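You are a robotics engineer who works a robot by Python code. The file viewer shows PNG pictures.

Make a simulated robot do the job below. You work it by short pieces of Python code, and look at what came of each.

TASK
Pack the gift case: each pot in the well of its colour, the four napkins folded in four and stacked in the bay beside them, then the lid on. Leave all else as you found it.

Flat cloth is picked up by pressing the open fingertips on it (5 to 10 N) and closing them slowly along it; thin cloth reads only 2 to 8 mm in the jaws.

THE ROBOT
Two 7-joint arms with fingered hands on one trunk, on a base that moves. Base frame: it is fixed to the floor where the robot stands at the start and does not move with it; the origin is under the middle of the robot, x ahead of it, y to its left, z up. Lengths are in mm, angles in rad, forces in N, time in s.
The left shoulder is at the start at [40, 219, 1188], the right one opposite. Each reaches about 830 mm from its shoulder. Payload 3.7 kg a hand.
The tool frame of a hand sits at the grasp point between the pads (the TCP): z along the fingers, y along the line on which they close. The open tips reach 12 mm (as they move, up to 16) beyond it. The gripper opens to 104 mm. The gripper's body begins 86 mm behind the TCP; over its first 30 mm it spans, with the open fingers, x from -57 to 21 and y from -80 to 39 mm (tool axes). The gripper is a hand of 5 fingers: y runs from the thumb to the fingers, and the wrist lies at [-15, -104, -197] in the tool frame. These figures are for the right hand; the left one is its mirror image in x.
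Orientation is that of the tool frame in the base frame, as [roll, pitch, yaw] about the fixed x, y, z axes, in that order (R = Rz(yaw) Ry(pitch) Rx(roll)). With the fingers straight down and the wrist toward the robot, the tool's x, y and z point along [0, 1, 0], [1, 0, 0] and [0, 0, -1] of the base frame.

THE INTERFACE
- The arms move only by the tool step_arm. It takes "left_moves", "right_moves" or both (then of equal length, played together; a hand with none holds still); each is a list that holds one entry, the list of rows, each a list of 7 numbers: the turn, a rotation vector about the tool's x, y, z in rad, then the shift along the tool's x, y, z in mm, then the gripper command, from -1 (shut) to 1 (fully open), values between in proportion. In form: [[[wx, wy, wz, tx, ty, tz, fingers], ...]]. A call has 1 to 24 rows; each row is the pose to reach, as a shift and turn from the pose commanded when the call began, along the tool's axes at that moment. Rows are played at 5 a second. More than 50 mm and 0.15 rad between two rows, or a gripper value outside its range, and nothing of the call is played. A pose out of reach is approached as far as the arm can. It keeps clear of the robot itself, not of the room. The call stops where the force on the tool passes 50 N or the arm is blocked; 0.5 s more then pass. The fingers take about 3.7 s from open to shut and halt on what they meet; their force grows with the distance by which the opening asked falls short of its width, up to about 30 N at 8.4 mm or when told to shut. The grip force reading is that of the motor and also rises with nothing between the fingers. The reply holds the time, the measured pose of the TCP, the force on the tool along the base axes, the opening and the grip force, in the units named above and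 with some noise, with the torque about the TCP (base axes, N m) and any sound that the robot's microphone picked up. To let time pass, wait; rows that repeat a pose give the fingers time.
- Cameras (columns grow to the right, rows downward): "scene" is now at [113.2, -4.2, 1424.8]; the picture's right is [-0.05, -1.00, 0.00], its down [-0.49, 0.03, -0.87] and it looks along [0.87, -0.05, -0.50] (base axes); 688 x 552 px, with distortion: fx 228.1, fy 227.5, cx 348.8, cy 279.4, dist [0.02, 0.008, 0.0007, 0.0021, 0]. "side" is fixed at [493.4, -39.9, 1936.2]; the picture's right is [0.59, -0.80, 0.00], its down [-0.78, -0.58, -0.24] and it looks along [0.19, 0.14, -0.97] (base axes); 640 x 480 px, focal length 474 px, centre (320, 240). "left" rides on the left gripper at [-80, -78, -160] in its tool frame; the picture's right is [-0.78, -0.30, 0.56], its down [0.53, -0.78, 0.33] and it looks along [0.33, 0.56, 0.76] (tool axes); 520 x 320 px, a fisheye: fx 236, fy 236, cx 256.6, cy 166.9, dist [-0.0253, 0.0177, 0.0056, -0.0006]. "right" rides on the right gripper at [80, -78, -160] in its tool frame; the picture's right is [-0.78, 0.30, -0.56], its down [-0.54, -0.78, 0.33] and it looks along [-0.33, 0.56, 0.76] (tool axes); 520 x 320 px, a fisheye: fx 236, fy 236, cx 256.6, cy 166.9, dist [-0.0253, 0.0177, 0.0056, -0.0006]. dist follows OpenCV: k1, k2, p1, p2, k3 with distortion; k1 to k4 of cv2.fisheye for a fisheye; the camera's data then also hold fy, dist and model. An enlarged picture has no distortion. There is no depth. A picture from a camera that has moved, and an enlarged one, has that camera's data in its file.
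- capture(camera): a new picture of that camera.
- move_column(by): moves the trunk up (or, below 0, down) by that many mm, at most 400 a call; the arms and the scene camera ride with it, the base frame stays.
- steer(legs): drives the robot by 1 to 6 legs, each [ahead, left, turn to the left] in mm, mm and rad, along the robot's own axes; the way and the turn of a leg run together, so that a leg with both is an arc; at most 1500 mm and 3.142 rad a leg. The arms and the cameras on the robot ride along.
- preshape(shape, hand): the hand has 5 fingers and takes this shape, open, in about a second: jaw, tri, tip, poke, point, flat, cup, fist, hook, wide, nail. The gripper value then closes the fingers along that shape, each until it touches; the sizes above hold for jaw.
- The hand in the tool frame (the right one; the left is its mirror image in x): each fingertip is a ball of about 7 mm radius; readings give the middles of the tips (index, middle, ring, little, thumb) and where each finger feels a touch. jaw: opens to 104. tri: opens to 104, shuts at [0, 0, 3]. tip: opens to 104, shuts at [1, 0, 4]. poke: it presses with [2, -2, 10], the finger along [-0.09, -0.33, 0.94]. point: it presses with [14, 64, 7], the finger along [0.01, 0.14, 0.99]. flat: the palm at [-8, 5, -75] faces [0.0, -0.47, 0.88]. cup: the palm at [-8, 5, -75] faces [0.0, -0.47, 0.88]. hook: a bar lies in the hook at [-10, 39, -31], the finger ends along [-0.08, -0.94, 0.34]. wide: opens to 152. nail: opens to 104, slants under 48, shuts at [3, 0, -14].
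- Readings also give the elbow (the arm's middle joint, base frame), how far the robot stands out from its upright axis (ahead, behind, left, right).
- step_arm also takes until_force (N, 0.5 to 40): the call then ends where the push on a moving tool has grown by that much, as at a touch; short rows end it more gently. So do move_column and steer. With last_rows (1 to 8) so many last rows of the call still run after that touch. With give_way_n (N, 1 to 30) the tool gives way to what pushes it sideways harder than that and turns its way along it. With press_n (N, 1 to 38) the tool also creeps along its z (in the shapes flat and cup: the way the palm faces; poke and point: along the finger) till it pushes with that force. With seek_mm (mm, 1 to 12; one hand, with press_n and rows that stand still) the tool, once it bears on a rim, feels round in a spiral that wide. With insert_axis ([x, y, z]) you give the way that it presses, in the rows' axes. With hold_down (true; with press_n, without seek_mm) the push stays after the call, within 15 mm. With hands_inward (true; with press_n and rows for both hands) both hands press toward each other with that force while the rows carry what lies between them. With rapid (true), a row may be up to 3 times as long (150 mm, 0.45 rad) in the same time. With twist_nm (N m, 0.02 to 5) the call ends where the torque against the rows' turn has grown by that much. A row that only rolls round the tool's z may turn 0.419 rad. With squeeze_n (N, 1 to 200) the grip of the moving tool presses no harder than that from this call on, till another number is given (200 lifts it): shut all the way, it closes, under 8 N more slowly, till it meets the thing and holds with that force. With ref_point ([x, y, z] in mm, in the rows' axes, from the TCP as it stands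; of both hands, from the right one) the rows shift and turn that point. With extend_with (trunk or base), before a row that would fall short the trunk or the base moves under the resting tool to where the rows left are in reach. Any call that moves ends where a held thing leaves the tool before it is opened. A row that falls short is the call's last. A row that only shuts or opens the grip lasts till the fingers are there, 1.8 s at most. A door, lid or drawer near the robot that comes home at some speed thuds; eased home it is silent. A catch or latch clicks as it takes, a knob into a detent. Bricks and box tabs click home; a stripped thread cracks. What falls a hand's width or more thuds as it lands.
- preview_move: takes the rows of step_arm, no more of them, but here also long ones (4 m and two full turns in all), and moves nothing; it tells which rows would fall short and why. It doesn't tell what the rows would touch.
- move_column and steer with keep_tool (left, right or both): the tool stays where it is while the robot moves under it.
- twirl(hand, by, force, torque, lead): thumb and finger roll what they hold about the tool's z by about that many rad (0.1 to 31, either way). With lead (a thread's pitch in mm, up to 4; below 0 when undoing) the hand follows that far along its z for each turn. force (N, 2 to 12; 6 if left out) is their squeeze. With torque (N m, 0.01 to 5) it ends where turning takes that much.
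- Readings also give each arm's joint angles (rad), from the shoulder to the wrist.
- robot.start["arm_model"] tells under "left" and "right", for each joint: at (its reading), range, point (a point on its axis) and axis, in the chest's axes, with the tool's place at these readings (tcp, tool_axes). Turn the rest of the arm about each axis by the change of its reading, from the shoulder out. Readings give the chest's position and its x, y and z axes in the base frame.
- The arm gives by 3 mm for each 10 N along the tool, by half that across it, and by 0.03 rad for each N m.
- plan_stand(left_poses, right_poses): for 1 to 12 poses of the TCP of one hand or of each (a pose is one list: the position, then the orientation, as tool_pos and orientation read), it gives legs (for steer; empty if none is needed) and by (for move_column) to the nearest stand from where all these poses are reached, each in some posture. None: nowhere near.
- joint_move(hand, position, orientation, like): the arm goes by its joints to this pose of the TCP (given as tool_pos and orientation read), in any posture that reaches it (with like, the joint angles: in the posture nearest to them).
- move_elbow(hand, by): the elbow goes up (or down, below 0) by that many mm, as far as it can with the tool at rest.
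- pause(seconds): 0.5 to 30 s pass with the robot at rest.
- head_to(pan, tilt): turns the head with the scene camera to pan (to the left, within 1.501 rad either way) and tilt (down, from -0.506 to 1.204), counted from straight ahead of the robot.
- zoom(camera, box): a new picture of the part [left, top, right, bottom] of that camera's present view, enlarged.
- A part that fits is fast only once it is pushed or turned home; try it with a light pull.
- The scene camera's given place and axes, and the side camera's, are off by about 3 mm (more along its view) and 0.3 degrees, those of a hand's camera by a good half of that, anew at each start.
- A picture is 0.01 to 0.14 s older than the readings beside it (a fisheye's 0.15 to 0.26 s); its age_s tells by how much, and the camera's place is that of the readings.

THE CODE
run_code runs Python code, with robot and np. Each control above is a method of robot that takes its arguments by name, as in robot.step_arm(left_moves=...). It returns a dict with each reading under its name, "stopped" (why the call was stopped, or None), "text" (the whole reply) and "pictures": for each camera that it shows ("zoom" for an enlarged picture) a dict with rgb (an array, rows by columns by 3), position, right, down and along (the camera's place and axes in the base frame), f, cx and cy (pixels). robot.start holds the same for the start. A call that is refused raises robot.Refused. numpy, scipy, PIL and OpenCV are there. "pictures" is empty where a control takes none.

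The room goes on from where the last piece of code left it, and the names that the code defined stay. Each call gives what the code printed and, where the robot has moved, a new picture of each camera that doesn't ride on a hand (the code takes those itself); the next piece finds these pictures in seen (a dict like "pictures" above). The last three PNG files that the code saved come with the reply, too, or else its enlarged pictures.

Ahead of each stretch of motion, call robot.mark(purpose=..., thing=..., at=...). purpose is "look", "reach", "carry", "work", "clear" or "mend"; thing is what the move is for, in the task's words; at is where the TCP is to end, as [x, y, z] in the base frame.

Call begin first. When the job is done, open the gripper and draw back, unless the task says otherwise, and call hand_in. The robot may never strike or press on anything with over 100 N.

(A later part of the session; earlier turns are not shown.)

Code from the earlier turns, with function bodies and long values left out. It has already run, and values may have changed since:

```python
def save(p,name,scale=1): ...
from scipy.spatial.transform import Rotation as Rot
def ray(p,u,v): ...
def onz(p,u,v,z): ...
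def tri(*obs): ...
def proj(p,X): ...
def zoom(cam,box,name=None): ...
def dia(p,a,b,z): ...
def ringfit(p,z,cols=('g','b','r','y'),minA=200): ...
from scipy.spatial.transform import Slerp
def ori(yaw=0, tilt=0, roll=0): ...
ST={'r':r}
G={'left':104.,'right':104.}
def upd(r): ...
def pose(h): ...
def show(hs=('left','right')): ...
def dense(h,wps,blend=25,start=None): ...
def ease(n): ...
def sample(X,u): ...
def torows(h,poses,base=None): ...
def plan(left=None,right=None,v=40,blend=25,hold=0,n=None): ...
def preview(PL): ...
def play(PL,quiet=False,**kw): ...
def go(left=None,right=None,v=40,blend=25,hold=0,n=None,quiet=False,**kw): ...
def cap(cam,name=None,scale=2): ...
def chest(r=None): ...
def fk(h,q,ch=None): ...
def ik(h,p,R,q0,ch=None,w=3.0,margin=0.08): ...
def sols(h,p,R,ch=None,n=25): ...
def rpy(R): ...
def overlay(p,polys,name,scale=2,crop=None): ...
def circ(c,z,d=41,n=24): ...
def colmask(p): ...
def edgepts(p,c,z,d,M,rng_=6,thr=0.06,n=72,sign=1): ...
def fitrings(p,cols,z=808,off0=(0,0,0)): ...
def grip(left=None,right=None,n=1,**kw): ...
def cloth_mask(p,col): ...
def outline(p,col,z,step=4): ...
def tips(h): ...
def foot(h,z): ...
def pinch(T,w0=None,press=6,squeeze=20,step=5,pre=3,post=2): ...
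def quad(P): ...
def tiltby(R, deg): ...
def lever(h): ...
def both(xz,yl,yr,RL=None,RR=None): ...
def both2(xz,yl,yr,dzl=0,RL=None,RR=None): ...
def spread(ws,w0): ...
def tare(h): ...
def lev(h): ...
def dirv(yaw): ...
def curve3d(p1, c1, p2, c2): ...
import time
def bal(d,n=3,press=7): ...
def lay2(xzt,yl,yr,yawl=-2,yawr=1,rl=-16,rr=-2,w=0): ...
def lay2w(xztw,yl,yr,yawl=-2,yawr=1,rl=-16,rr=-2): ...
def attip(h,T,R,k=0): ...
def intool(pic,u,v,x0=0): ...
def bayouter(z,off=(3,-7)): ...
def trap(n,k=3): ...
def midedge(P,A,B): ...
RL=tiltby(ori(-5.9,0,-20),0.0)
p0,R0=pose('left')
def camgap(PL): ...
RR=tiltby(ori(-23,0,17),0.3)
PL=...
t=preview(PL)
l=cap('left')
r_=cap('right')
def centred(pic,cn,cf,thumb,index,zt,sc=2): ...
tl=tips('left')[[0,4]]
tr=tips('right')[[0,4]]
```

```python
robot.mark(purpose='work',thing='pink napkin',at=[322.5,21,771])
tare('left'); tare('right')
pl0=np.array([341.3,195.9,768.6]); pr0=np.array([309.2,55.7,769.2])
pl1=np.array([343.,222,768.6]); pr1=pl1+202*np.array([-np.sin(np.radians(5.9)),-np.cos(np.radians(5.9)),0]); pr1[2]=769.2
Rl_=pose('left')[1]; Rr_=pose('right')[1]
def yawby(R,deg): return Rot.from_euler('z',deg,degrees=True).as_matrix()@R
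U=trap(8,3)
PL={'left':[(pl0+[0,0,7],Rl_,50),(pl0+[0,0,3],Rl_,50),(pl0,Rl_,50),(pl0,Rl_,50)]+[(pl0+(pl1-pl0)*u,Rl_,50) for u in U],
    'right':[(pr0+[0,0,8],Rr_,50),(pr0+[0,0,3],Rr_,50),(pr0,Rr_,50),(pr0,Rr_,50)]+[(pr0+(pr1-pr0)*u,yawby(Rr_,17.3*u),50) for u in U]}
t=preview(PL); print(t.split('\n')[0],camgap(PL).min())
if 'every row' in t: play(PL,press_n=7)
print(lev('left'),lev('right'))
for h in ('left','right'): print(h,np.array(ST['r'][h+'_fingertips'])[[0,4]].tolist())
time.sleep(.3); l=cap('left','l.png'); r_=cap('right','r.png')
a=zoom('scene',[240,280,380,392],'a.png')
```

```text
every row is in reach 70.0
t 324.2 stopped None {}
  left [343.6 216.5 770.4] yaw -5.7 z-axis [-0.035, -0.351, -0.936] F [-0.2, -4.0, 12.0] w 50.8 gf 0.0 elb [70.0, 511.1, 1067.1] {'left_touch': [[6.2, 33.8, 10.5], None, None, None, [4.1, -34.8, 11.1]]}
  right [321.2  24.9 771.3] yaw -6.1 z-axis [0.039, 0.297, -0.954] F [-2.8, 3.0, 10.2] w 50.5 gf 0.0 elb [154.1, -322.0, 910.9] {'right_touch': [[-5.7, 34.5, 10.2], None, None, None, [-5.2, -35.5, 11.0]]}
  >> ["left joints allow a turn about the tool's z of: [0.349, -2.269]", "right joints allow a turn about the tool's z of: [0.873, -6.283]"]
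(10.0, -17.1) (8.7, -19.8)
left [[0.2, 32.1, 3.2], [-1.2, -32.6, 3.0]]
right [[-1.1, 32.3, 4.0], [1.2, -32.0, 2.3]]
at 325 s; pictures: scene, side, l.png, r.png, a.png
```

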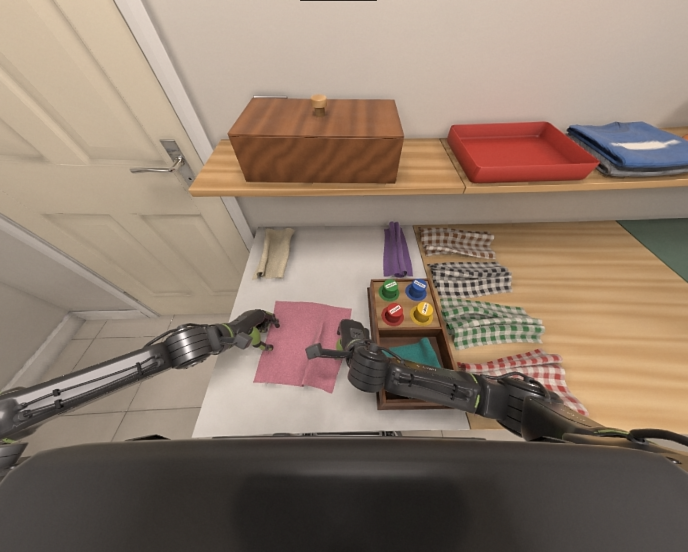

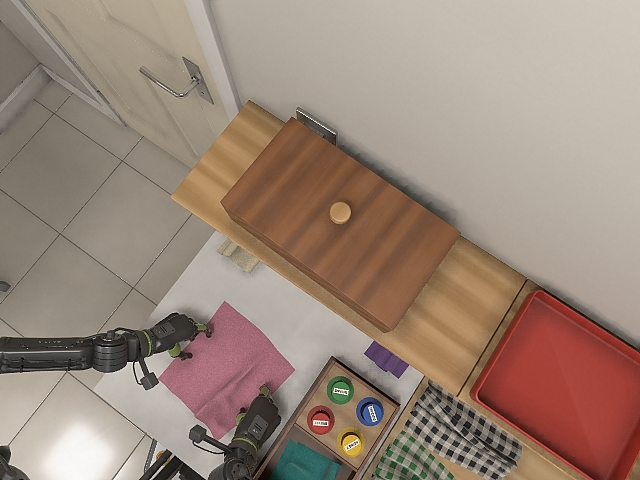

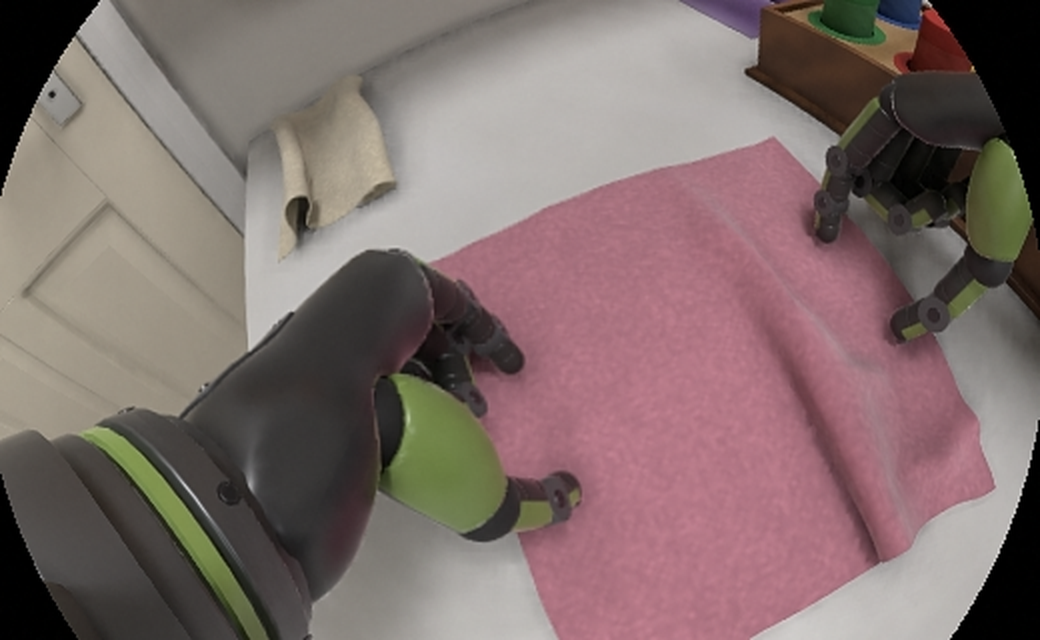

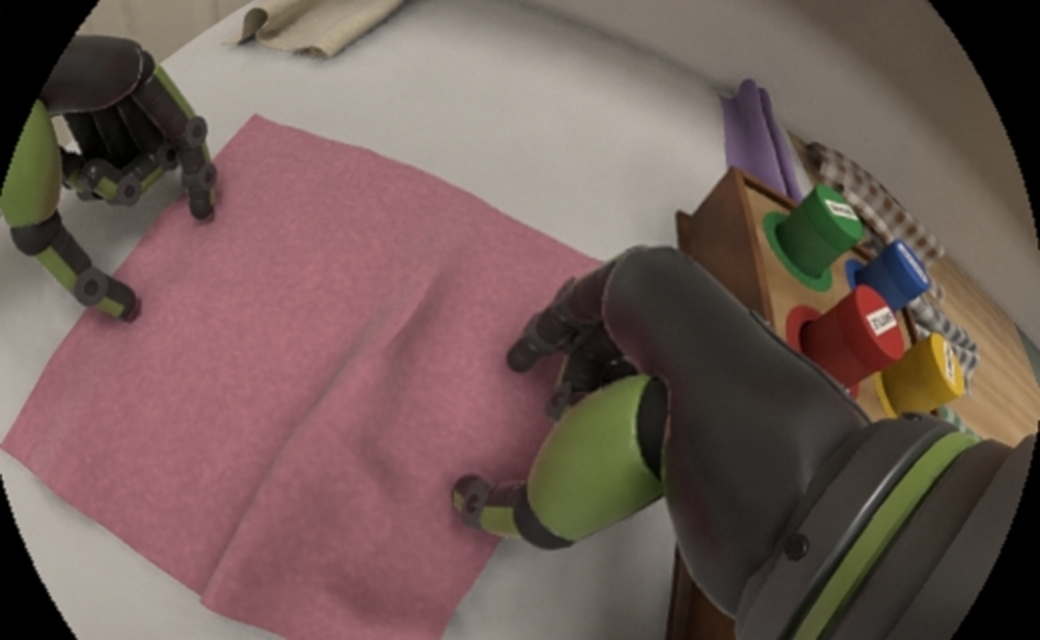

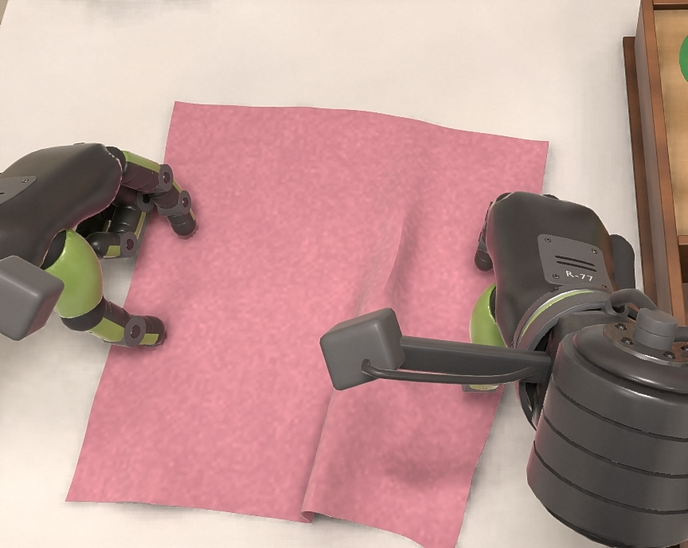

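```python
pl_,Rl_=pose('left'); pr_,Rr_=pose('right'); e=(pl_-pr_); e[2]=0; e/=np.linalg.norm(e)
U=[0.35,0.75,1,1]+[1]*9; Wd=[50]*4+[0]*9
PL={'left':[(pl_+e*6*u,tiltby(Rl_,-0.35*u),w) for u,w in zip(U,Wd)],'right':[(pr_-e*6*u,tiltby(Rr_,-0.4*u),w) for u,w in zip(U,Wd)]}
play(PL,press_n=8,squeeze_n=200)
for h in ('left','right'): print(h,np.array(ST['r'][h+'_fingertips'])[[0,4]].tolist())
time.sleep(.3); l=cap('left','l.png'); r_=cap('right','r.png')
a=zoom('scene',[240,280,380,392],'a.png')
```

```text
t 327.6 stopped None {}
  left [343.2 226.9 771.3] yaw -5.9 z-axis [-0.044, -0.341, -0.939] F [-2.8, 0.6, 7.7] w 0.0 gf 0.0 elb [70.0, 514.0, 1075.0] {'left_touch': [None, None, None, None, [4.1, -13.2, 10.5]]}
  right [321.8  16.1 770.8] yaw -6.1 z-axis [0.034, 0.291, -0.956] F [0.0, 0.0, 7.8] w 20.0 gf 0.1 elb [152.1, -330.0, 913.0] {'right_touch': [[-4.2, 7.3, 10.6], None, None, None, [-4.3, -31.8, 11.3]]}
  >> ["left joints allow a turn about the tool's z of: [0.349, -2.269]", "right joints allow a turn about the tool's z of: [0.873, -4.712]"]
left [[-2.4, 2.8, 3.3], [-1.9, -11.2, 4.2]]
right [[1.8, 6.9, 3.8], [0.2, -30.0, 2.8]]
at 328 s; pictures: scene, side, l.png, r.png, a.png
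```

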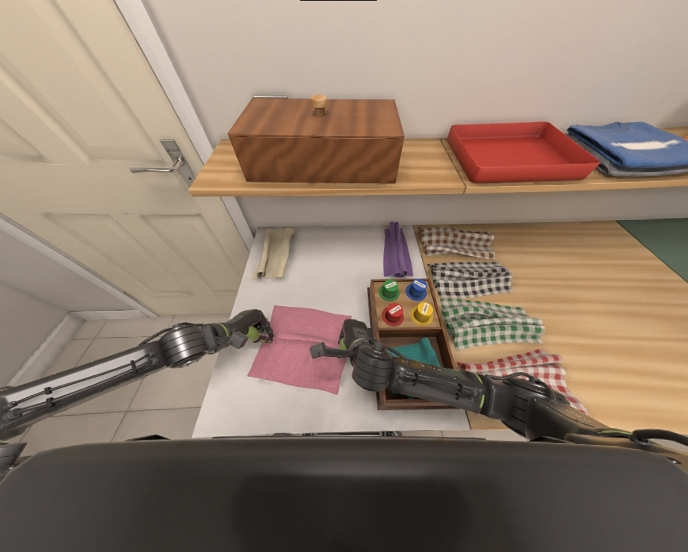

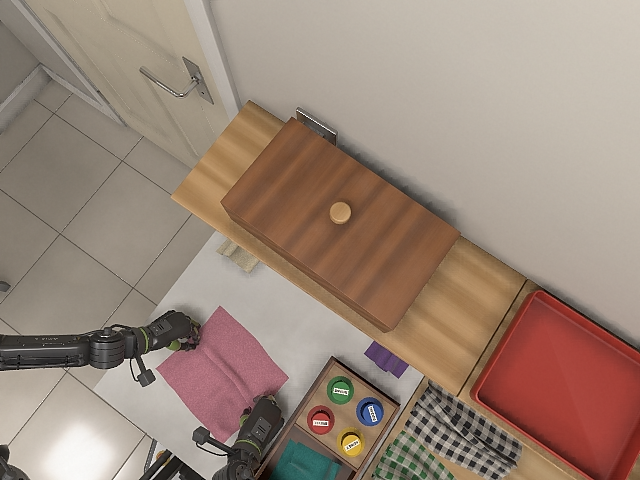

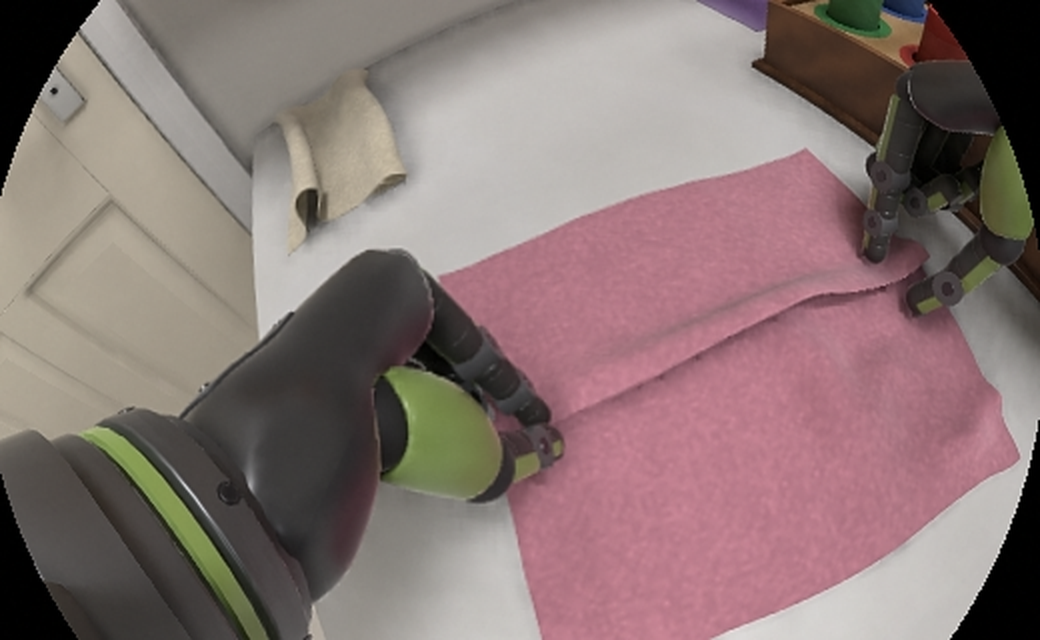

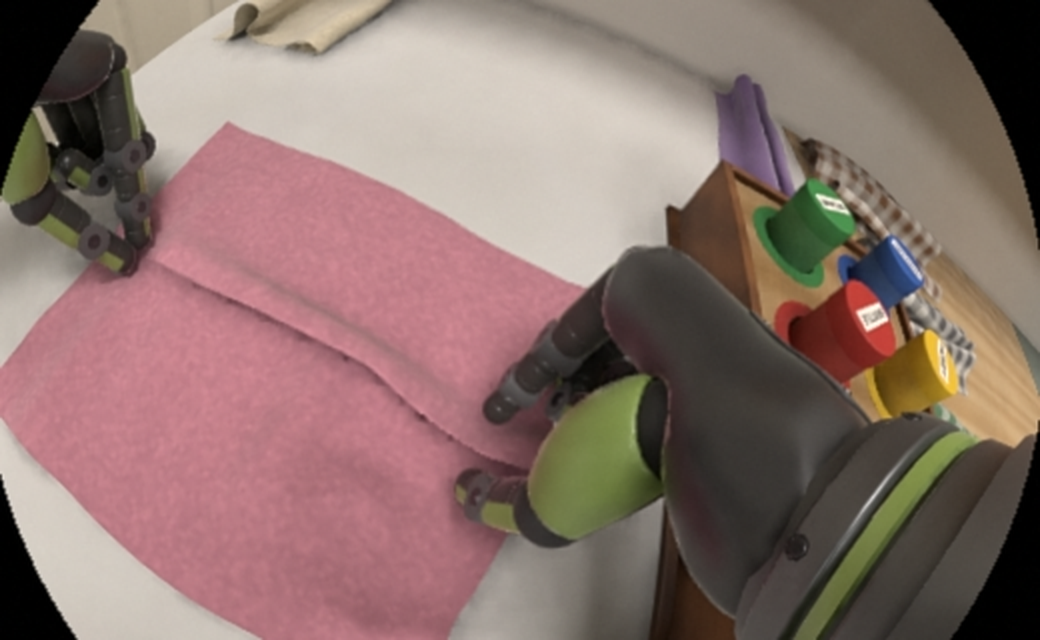

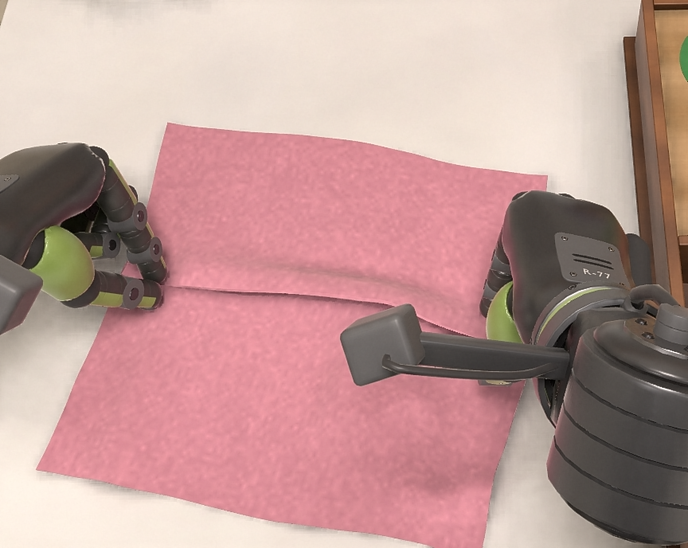

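```python
pl_,Rl_=pose('left'); pr_,Rr_=pose('right')
PL={'left':[(pl_+[0,0,1.5],tiltby(Rl_,-0.3),0)]*6,'right':[(pr_+[0,0,1.5],tiltby(Rr_,-0.7),0)]*6}
play(PL,press_n=4,squeeze_n=200)
for h in ('left','right'): print(h,np.array(ST['r'][h+'_fingertips'])[[0,4]].tolist())
time.sleep(.3); l=cap('left','l.png'); r_=cap('right','r.png')
a=zoom('scene',[240,280,380,392],'a.png')
```

```text
t 328.9 stopped stopped in row 3 (right hand): the held thing left the tool; the commanded pose is now the measured one {}
  left [344.3 227.5 771.7] yaw -5.8 z-axis [-0.044, -0.337, -0.94] F [-0.5, -0.2, 0.7] w 0.0 gf 29.7 elb [70.2, 514.9, 1076.1] {}
  right [322.2  16.2 771.4] yaw -5.5 z-axis [0.015, 0.289, -0.957] F [-2.9, 0.3, 3.9] w 0.0 gf 0.0 elb [153.9, -329.9, 914.1] {'right_touch': [None, None, None, None, [-5.1, -11.7, 8.6]]}
  >> ["left joints allow a turn about the tool's z of: [0.349, -2.269]", "right joints allow a turn about the tool's z of: [0.873, -4.712]", 'stopped in row 3 (right hand): the held thing left the tool; the commanded pose is now the measured one']
left [[-1.1, 4.8, 3.9], [1.1, -2.8, 3.9]]
right [[2.1, 0.4, 3.4], [-1.6, -12.1, 3.3]]
at 329 s; pictures: scene, side, l.png, r.png, a.png
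```

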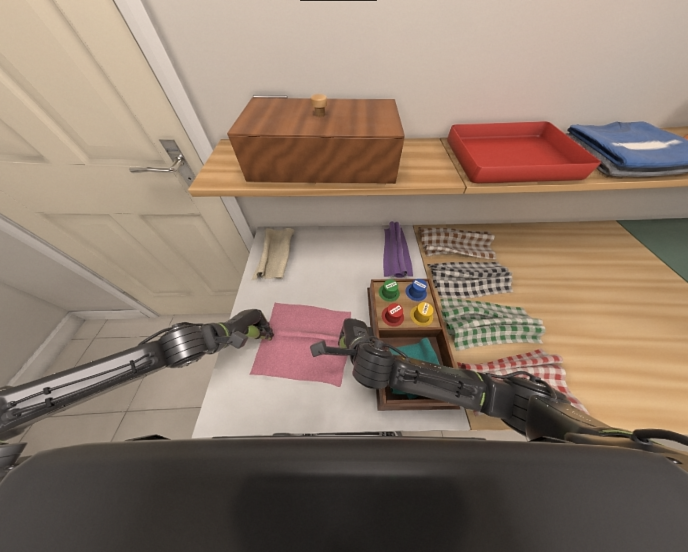

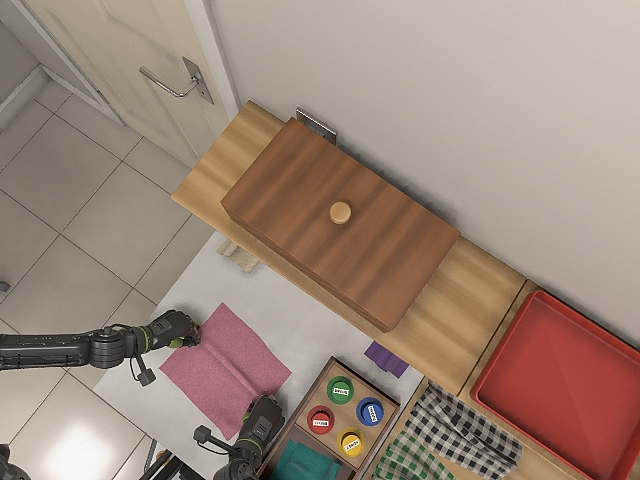

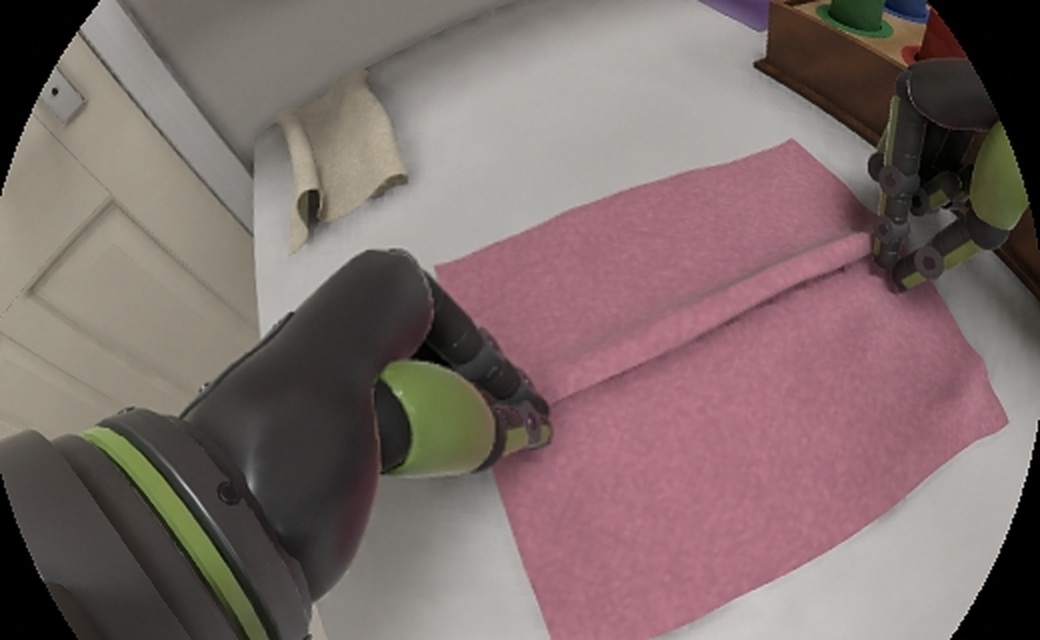

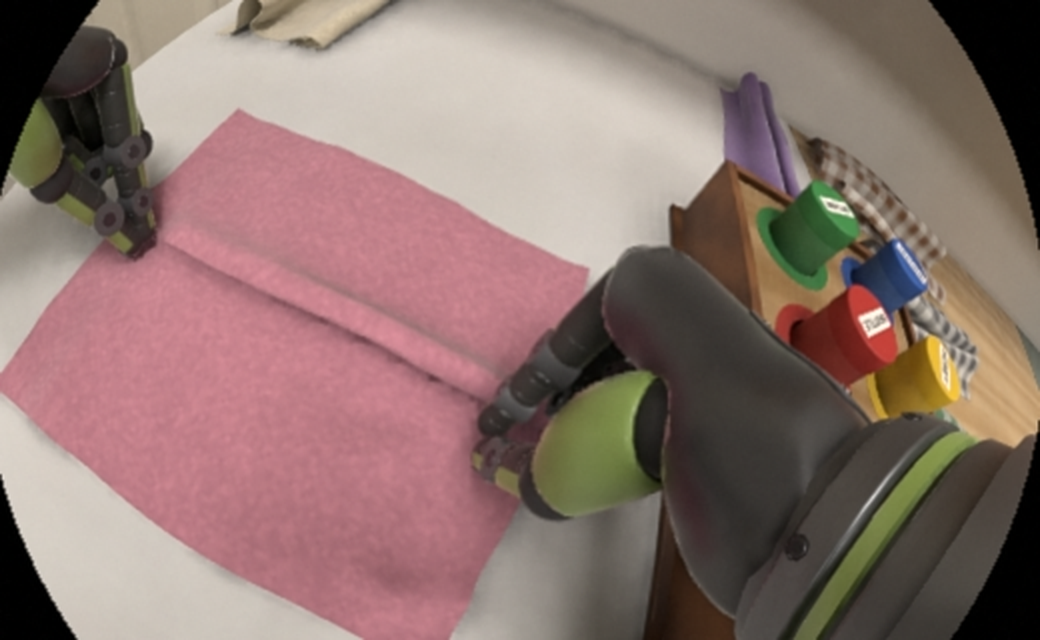

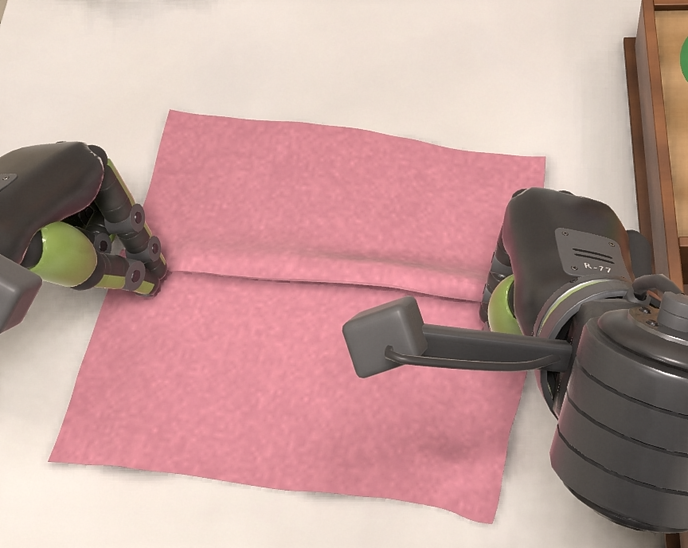

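```python
C=dict(fl=onz(a,170,110,755),fr=onz(a,546,157,755),nl=onz(a,48,461,755),nr=onz(a,494,523,755))
for k,v in C.items(): print(k,v.round(1))
print('L left',np.linalg.norm(C['fl']-C['nl']),'right',np.linalg.norm(C['fr']-C['nr']))
for nm,(u,v,z) in dict(nearL=(185,272,762),nearM=(330,284,762),nearR=(475,301,762),farL=(190,243,757),farR=(470,268,757)).items(): print(nm,onz(a,u,v,z).round(1))
s=zoom('side',[170,320,290,410],'s.png')
lz=zoom('left',[390,90,500,170],'l.png'); rz=zoom('right',[30,70,140,150],'r.png')
print(tips('left')[[0,4]].round(1),tips('right')[[0,4]].round(1))
```

```text
fl [457.8 238.4 755. ]
fr [424.1  -6.2 755. ]
nl [241.  262.6 755. ]
nr [210.7  22.  755. ]
L left 218.11985346020606 right 215.2919802608457
nearL [344.7 206.2 762. ]
nearM [337.5 120.3 762. ]
nearR [327.5  35.4 762. ]
farL [364.9 208.1 757. ]
farR [349.5  39.3 757. ]
[[348.8 224.7 768.4]
 [341.4 227.5 767.7]] [[322.8  19.1 768.7]
 [310.1  16.8 767.9]]
at 329 s; pictures: s.png, l.png, r.png
```

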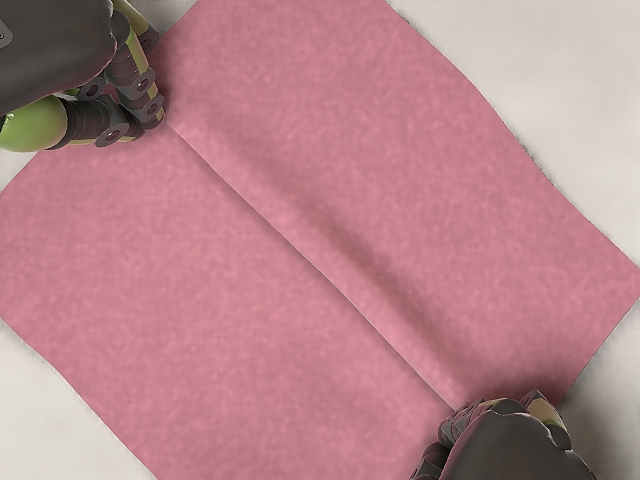

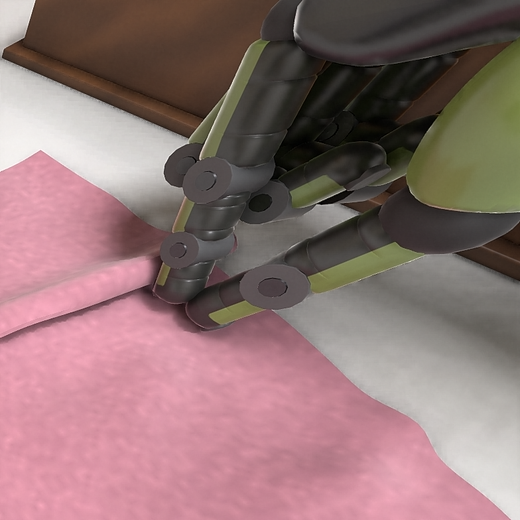

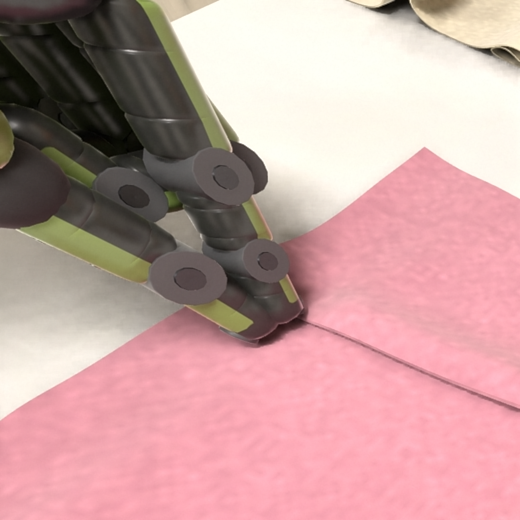

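```python
robot.mark(purpose='mend',thing='pink napkin',at=[348.7,226,771])
RL=tiltby(ori(-6.6,0,-10),-1.0); RR=tiltby(ori(-7.3,0,4),-0.7)
pl_,Rl_=pose('left'); pr_,Rr_=pose('right')
def hop(h,p1,R1,w,n=10,up=17,zend=776.5,w0=None):
    p0,R0=pose(h); S=Slerp([0,1],Rot.from_matrix([R0,R1])); out=[]
    for i in range(n):
        u=np.clip((i-1)/(n-4),0,1); u=u*u*(3-2*u)
        zt=p0[2]+up
        z=p0[2]+up*min(1,(i+1)/2.5) if i<n-3 else zt+(zend-zt)*[0.4,0.8,1][i-(n-3)]
        out.append((np.r_[p0[:2]+(np.array(p1[:2])-p0[:2])*u,z],S(u).as_matrix(),(G[h] if w0 is None else w0) if i<1 else w))
    return out
PL={'left':hop('left',[348.7,226],RL,40,n=11),'right':hop('right',[323,24.7],RR,40,n=11)}
t=preview(PL); print(t.split('\n')[0],camgap(PL).min())
if 'every row' in t: play(PL)
for h in ('left','right'): print(h,np.array(ST['r'][h+'_fingertips'])[[0,4]].tolist())
time.sleep(.3); l=cap('left','l.png'); r_=cap('right','r.png')
a=zoom('scene',[240,280,380,392],'a.png')
```

```text
every row is in reach 83.0
t 331.7 stopped None {}
  left [348.8 226.1 775.8] yaw -6.7 z-axis [-0.04, -0.176, -0.984] F [-0.1, -0.2, 0.1] w 40.9 gf 0.0 elb [79.9, 505.9, 1059.0] {}
  right [323.2  24.7 774.5] yaw -7.0 z-axis [-0.007, 0.072, -0.997] F [-1.6, 0.6, 0.3] w 36.5 gf 0.0 elb [180.0, -276.8, 909.8] {}
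  >> ["left joints allow a turn about the tool's z of: [0.524, -1.92]", "right joints allow a turn about the tool's z of: [0.524, -1.745]"]
left [[-0.1, 26.9, 3.7], [-0.1, -28.2, 3.5]]
right [[-0.1, 27.6, 3.9], [0.4, -28.0, 3.6]]
at 332 s; pictures: scene, side, l.png, r.png, a.png
```

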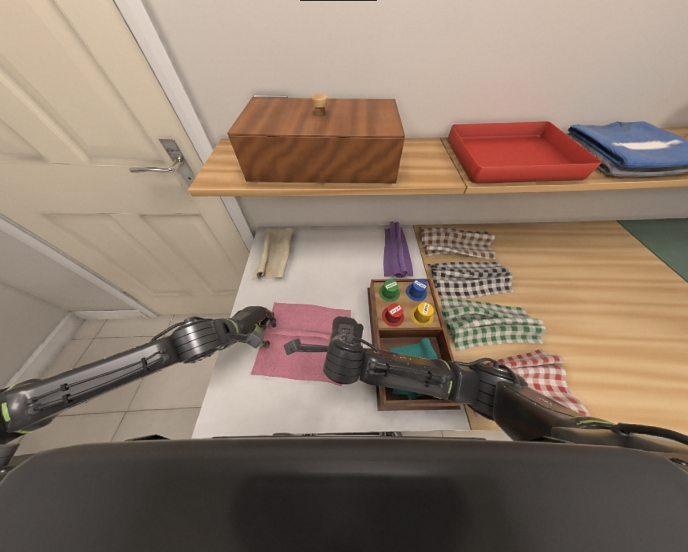

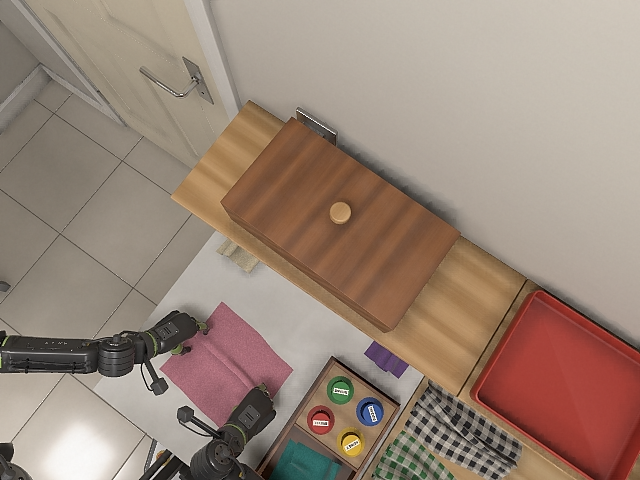

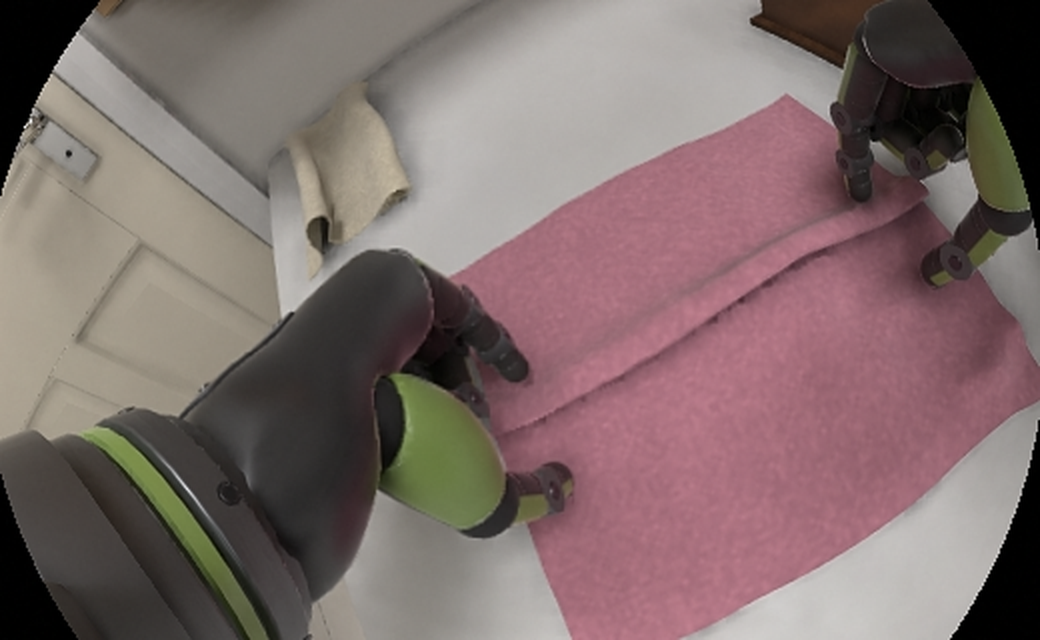

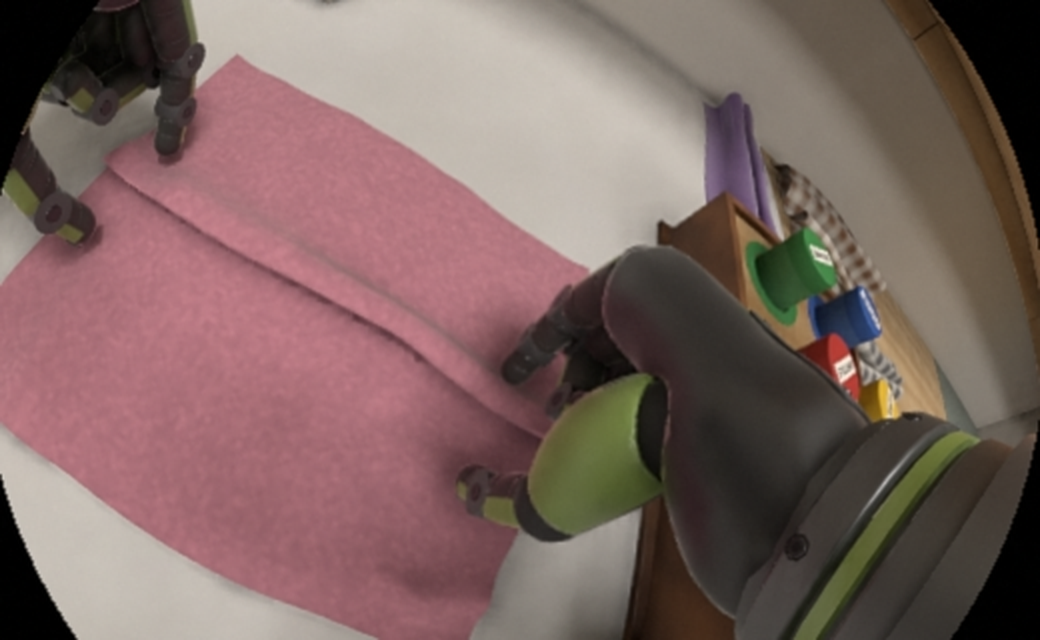

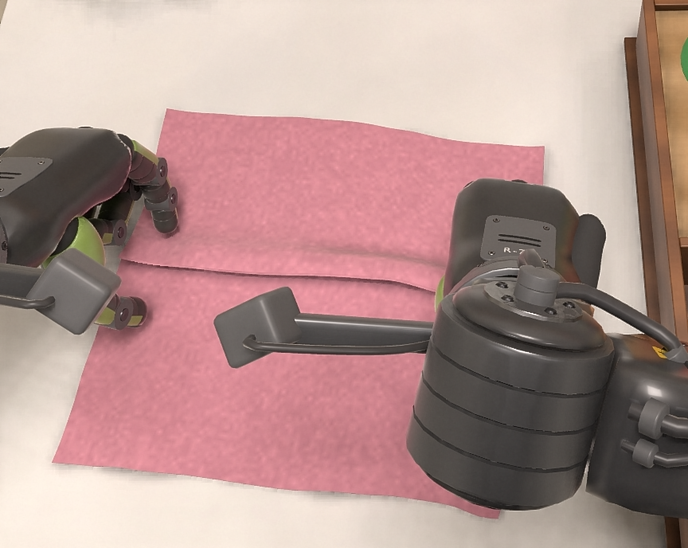

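```python
robot.mark(purpose='work',thing='pink napkin',at=[327.5,24,771])
def pinch2(T,w0,zc,press=7,extra=-3.6,pre=(0,0.55,1,1),post=3):
    # T: {hand:(xy,R)}; goes down to contact, shuts in one go, tipping toward the index as the tips near
    PL={}; n=int(np.ceil(w0/5.6))
    for h,(xy,R) in T.items():
        z0=pose(h)[0][2]; z1=zc[h]-2.5
        rows=[(np.r_[xy,z0+(z1-z0)*u],R,G[h]) for u in pre]
        s0=w0+14.
        for i in range(n+post):
            s=max(s0-5.6*(i+1),20.); k=(1/s-1/s0)/(1/20.-1/s0)
            rows.append((np.r_[xy,z1],tiltby(R,extra*k),0))
        PL[h]=rows
    r=play(PL,press_n=press,squeeze_n=200)
    for h in T: print(h,np.array(ST['r'][h+'_fingertips'])[[0,4]].tolist())
    return r
pinch2({'left':([349.3,226],pose('left')[1]),'right':([327.6,24.1],pose('right')[1])},40,{'left':771.0,'right':771.2})
time.sleep(.3); l=cap('left','l.png'); r_=cap('right','r.png')
a=zoom('scene',[240,280,380,392],'a.png')
```

```text
t 335.2 stopped None {}
  left [350.9 224.8 772. ] yaw -7.6 z-axis [-0.088, -0.168, -0.982] F [0.8, -0.1, 5.2] w 12.2 gf 26.1 elb [87.8, 503.1, 1054.8] {'left_touch': [[5.3, 22.0, 10.4], None, None, None, None]}
  right [327.1  23.8 768.5] yaw -6.8 z-axis [-0.065, 0.078, -0.995] F [-1.8, 0.2, 0.5] w 0.0 gf 29.7 elb [181.1, -277.2, 910.1] {}
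  >> ["left joints allow a turn about the tool's z of: [0.524, -2.094]", "right joints allow a turn about the tool's z of: [0.524, -4.712]"]
left [[-0.6, 21.0, 3.8], [-1.0, 0.1, 2.6]]
right [[5.1, -14.2, -4.2], [-6.3, 9.0, -3.8]]
at 336 s; pictures: scene, side, l.png, r.png, a.png
```

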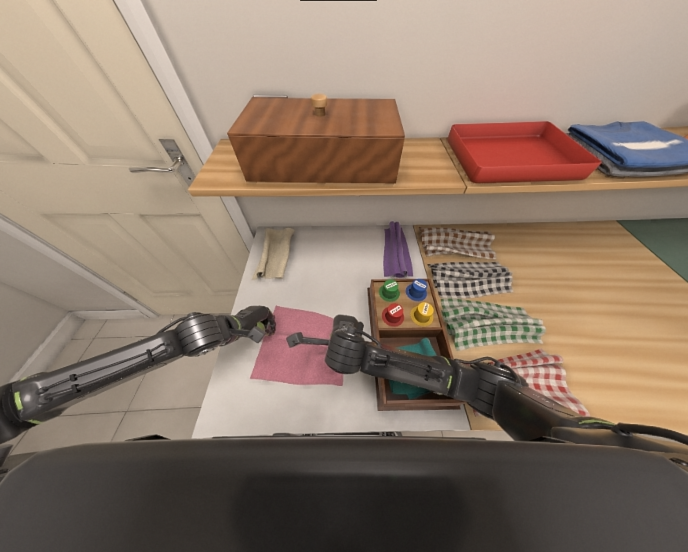

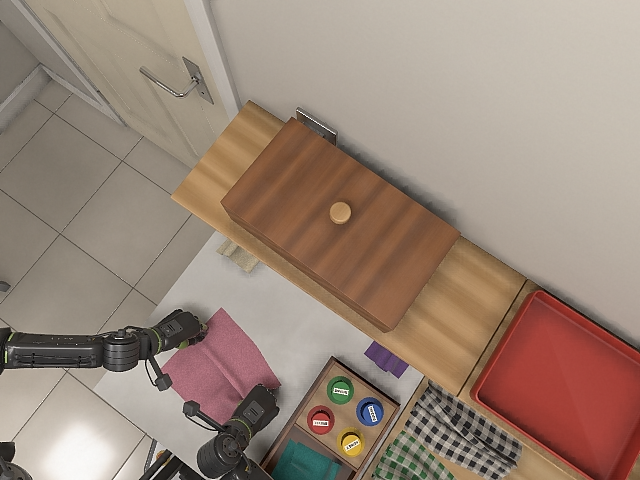

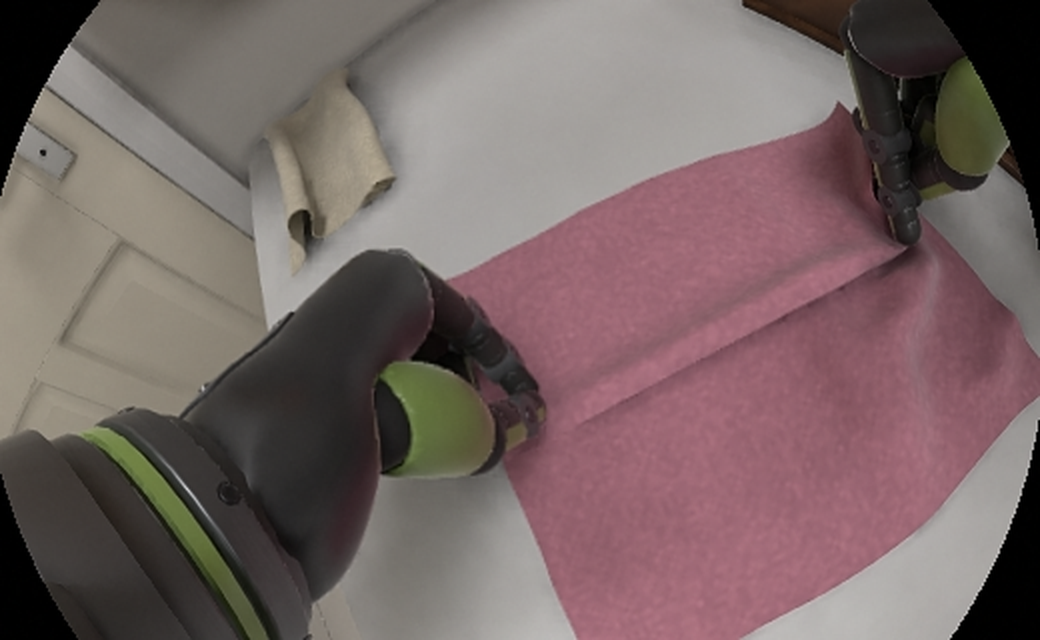

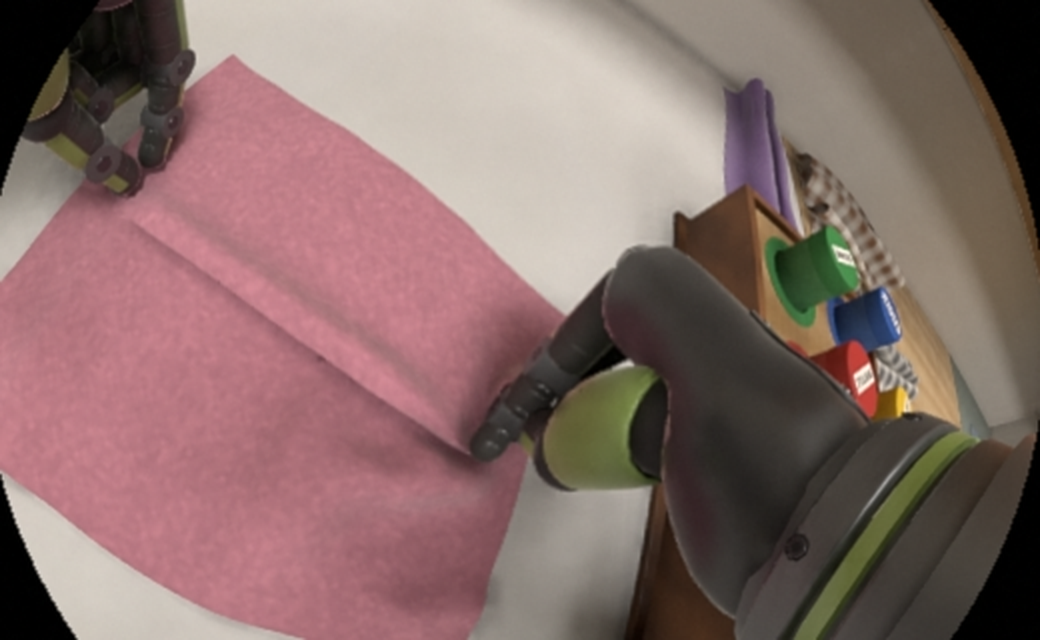

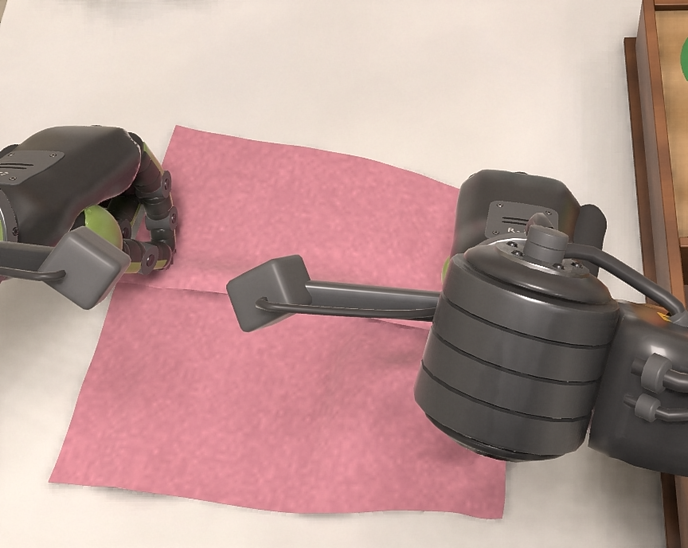

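```python
robot.mark(purpose='mend',thing='pink napkin',at=[327,24,785])
RL=tiltby(ori(-6.6,0,-10),-0.3); RR=tiltby(ori(-7.3,0,4),0.1)
PL={}
for h,R1 in (('left',RL),('right',RR)):
    p0,R0=pose(h); S=Slerp([0,1],Rot.from_matrix([R0,R1]))
    PL[h]=[(np.r_[p0[:2],z],S(min(1,(i+1)/6)).as_matrix(),30) for i,z in enumerate([776,779,780,781,782,783,785,787,789,790])]
play(PL)
for h in ('left','right'): print(h,np.array(ST['r'][h+'_fingertips'])[[0,4]].tolist())
time.sleep(.3); l=cap('left','l.png'); r_=cap('right','r.png')
a=zoom('scene',[240,280,380,392],'a.png')
```

```text
t 337.9 stopped None {}
  left [349.4 226.2 786.5] yaw -6.7 z-axis [-0.039, -0.171, -0.985] F [-0.1, -0.1, 0.0] w 28.7 gf 0.0 elb [81.3, 508.0, 1063.0] {}
  right [327.7  23.8 789.5] yaw -7.5 z-axis [0.008, 0.074, -0.997] F [-1.6, 0.6, -0.1] w 29.9 gf 0.1 elb [182.1, -274.8, 910.0] {}
  >> ["left joints allow a turn about the tool's z of: [0.524, -1.222]", "right joints allow a turn about the tool's z of: [0.524, -4.887]"]
left [[0.3, 22.1, 3.9], [-0.1, -22.5, 2.4]]
right [[0.0, 22.5, 4.6], [-0.2, -22.2, 3.4]]
at 338 s; pictures: scene, side, l.png, r.png, a.png
```

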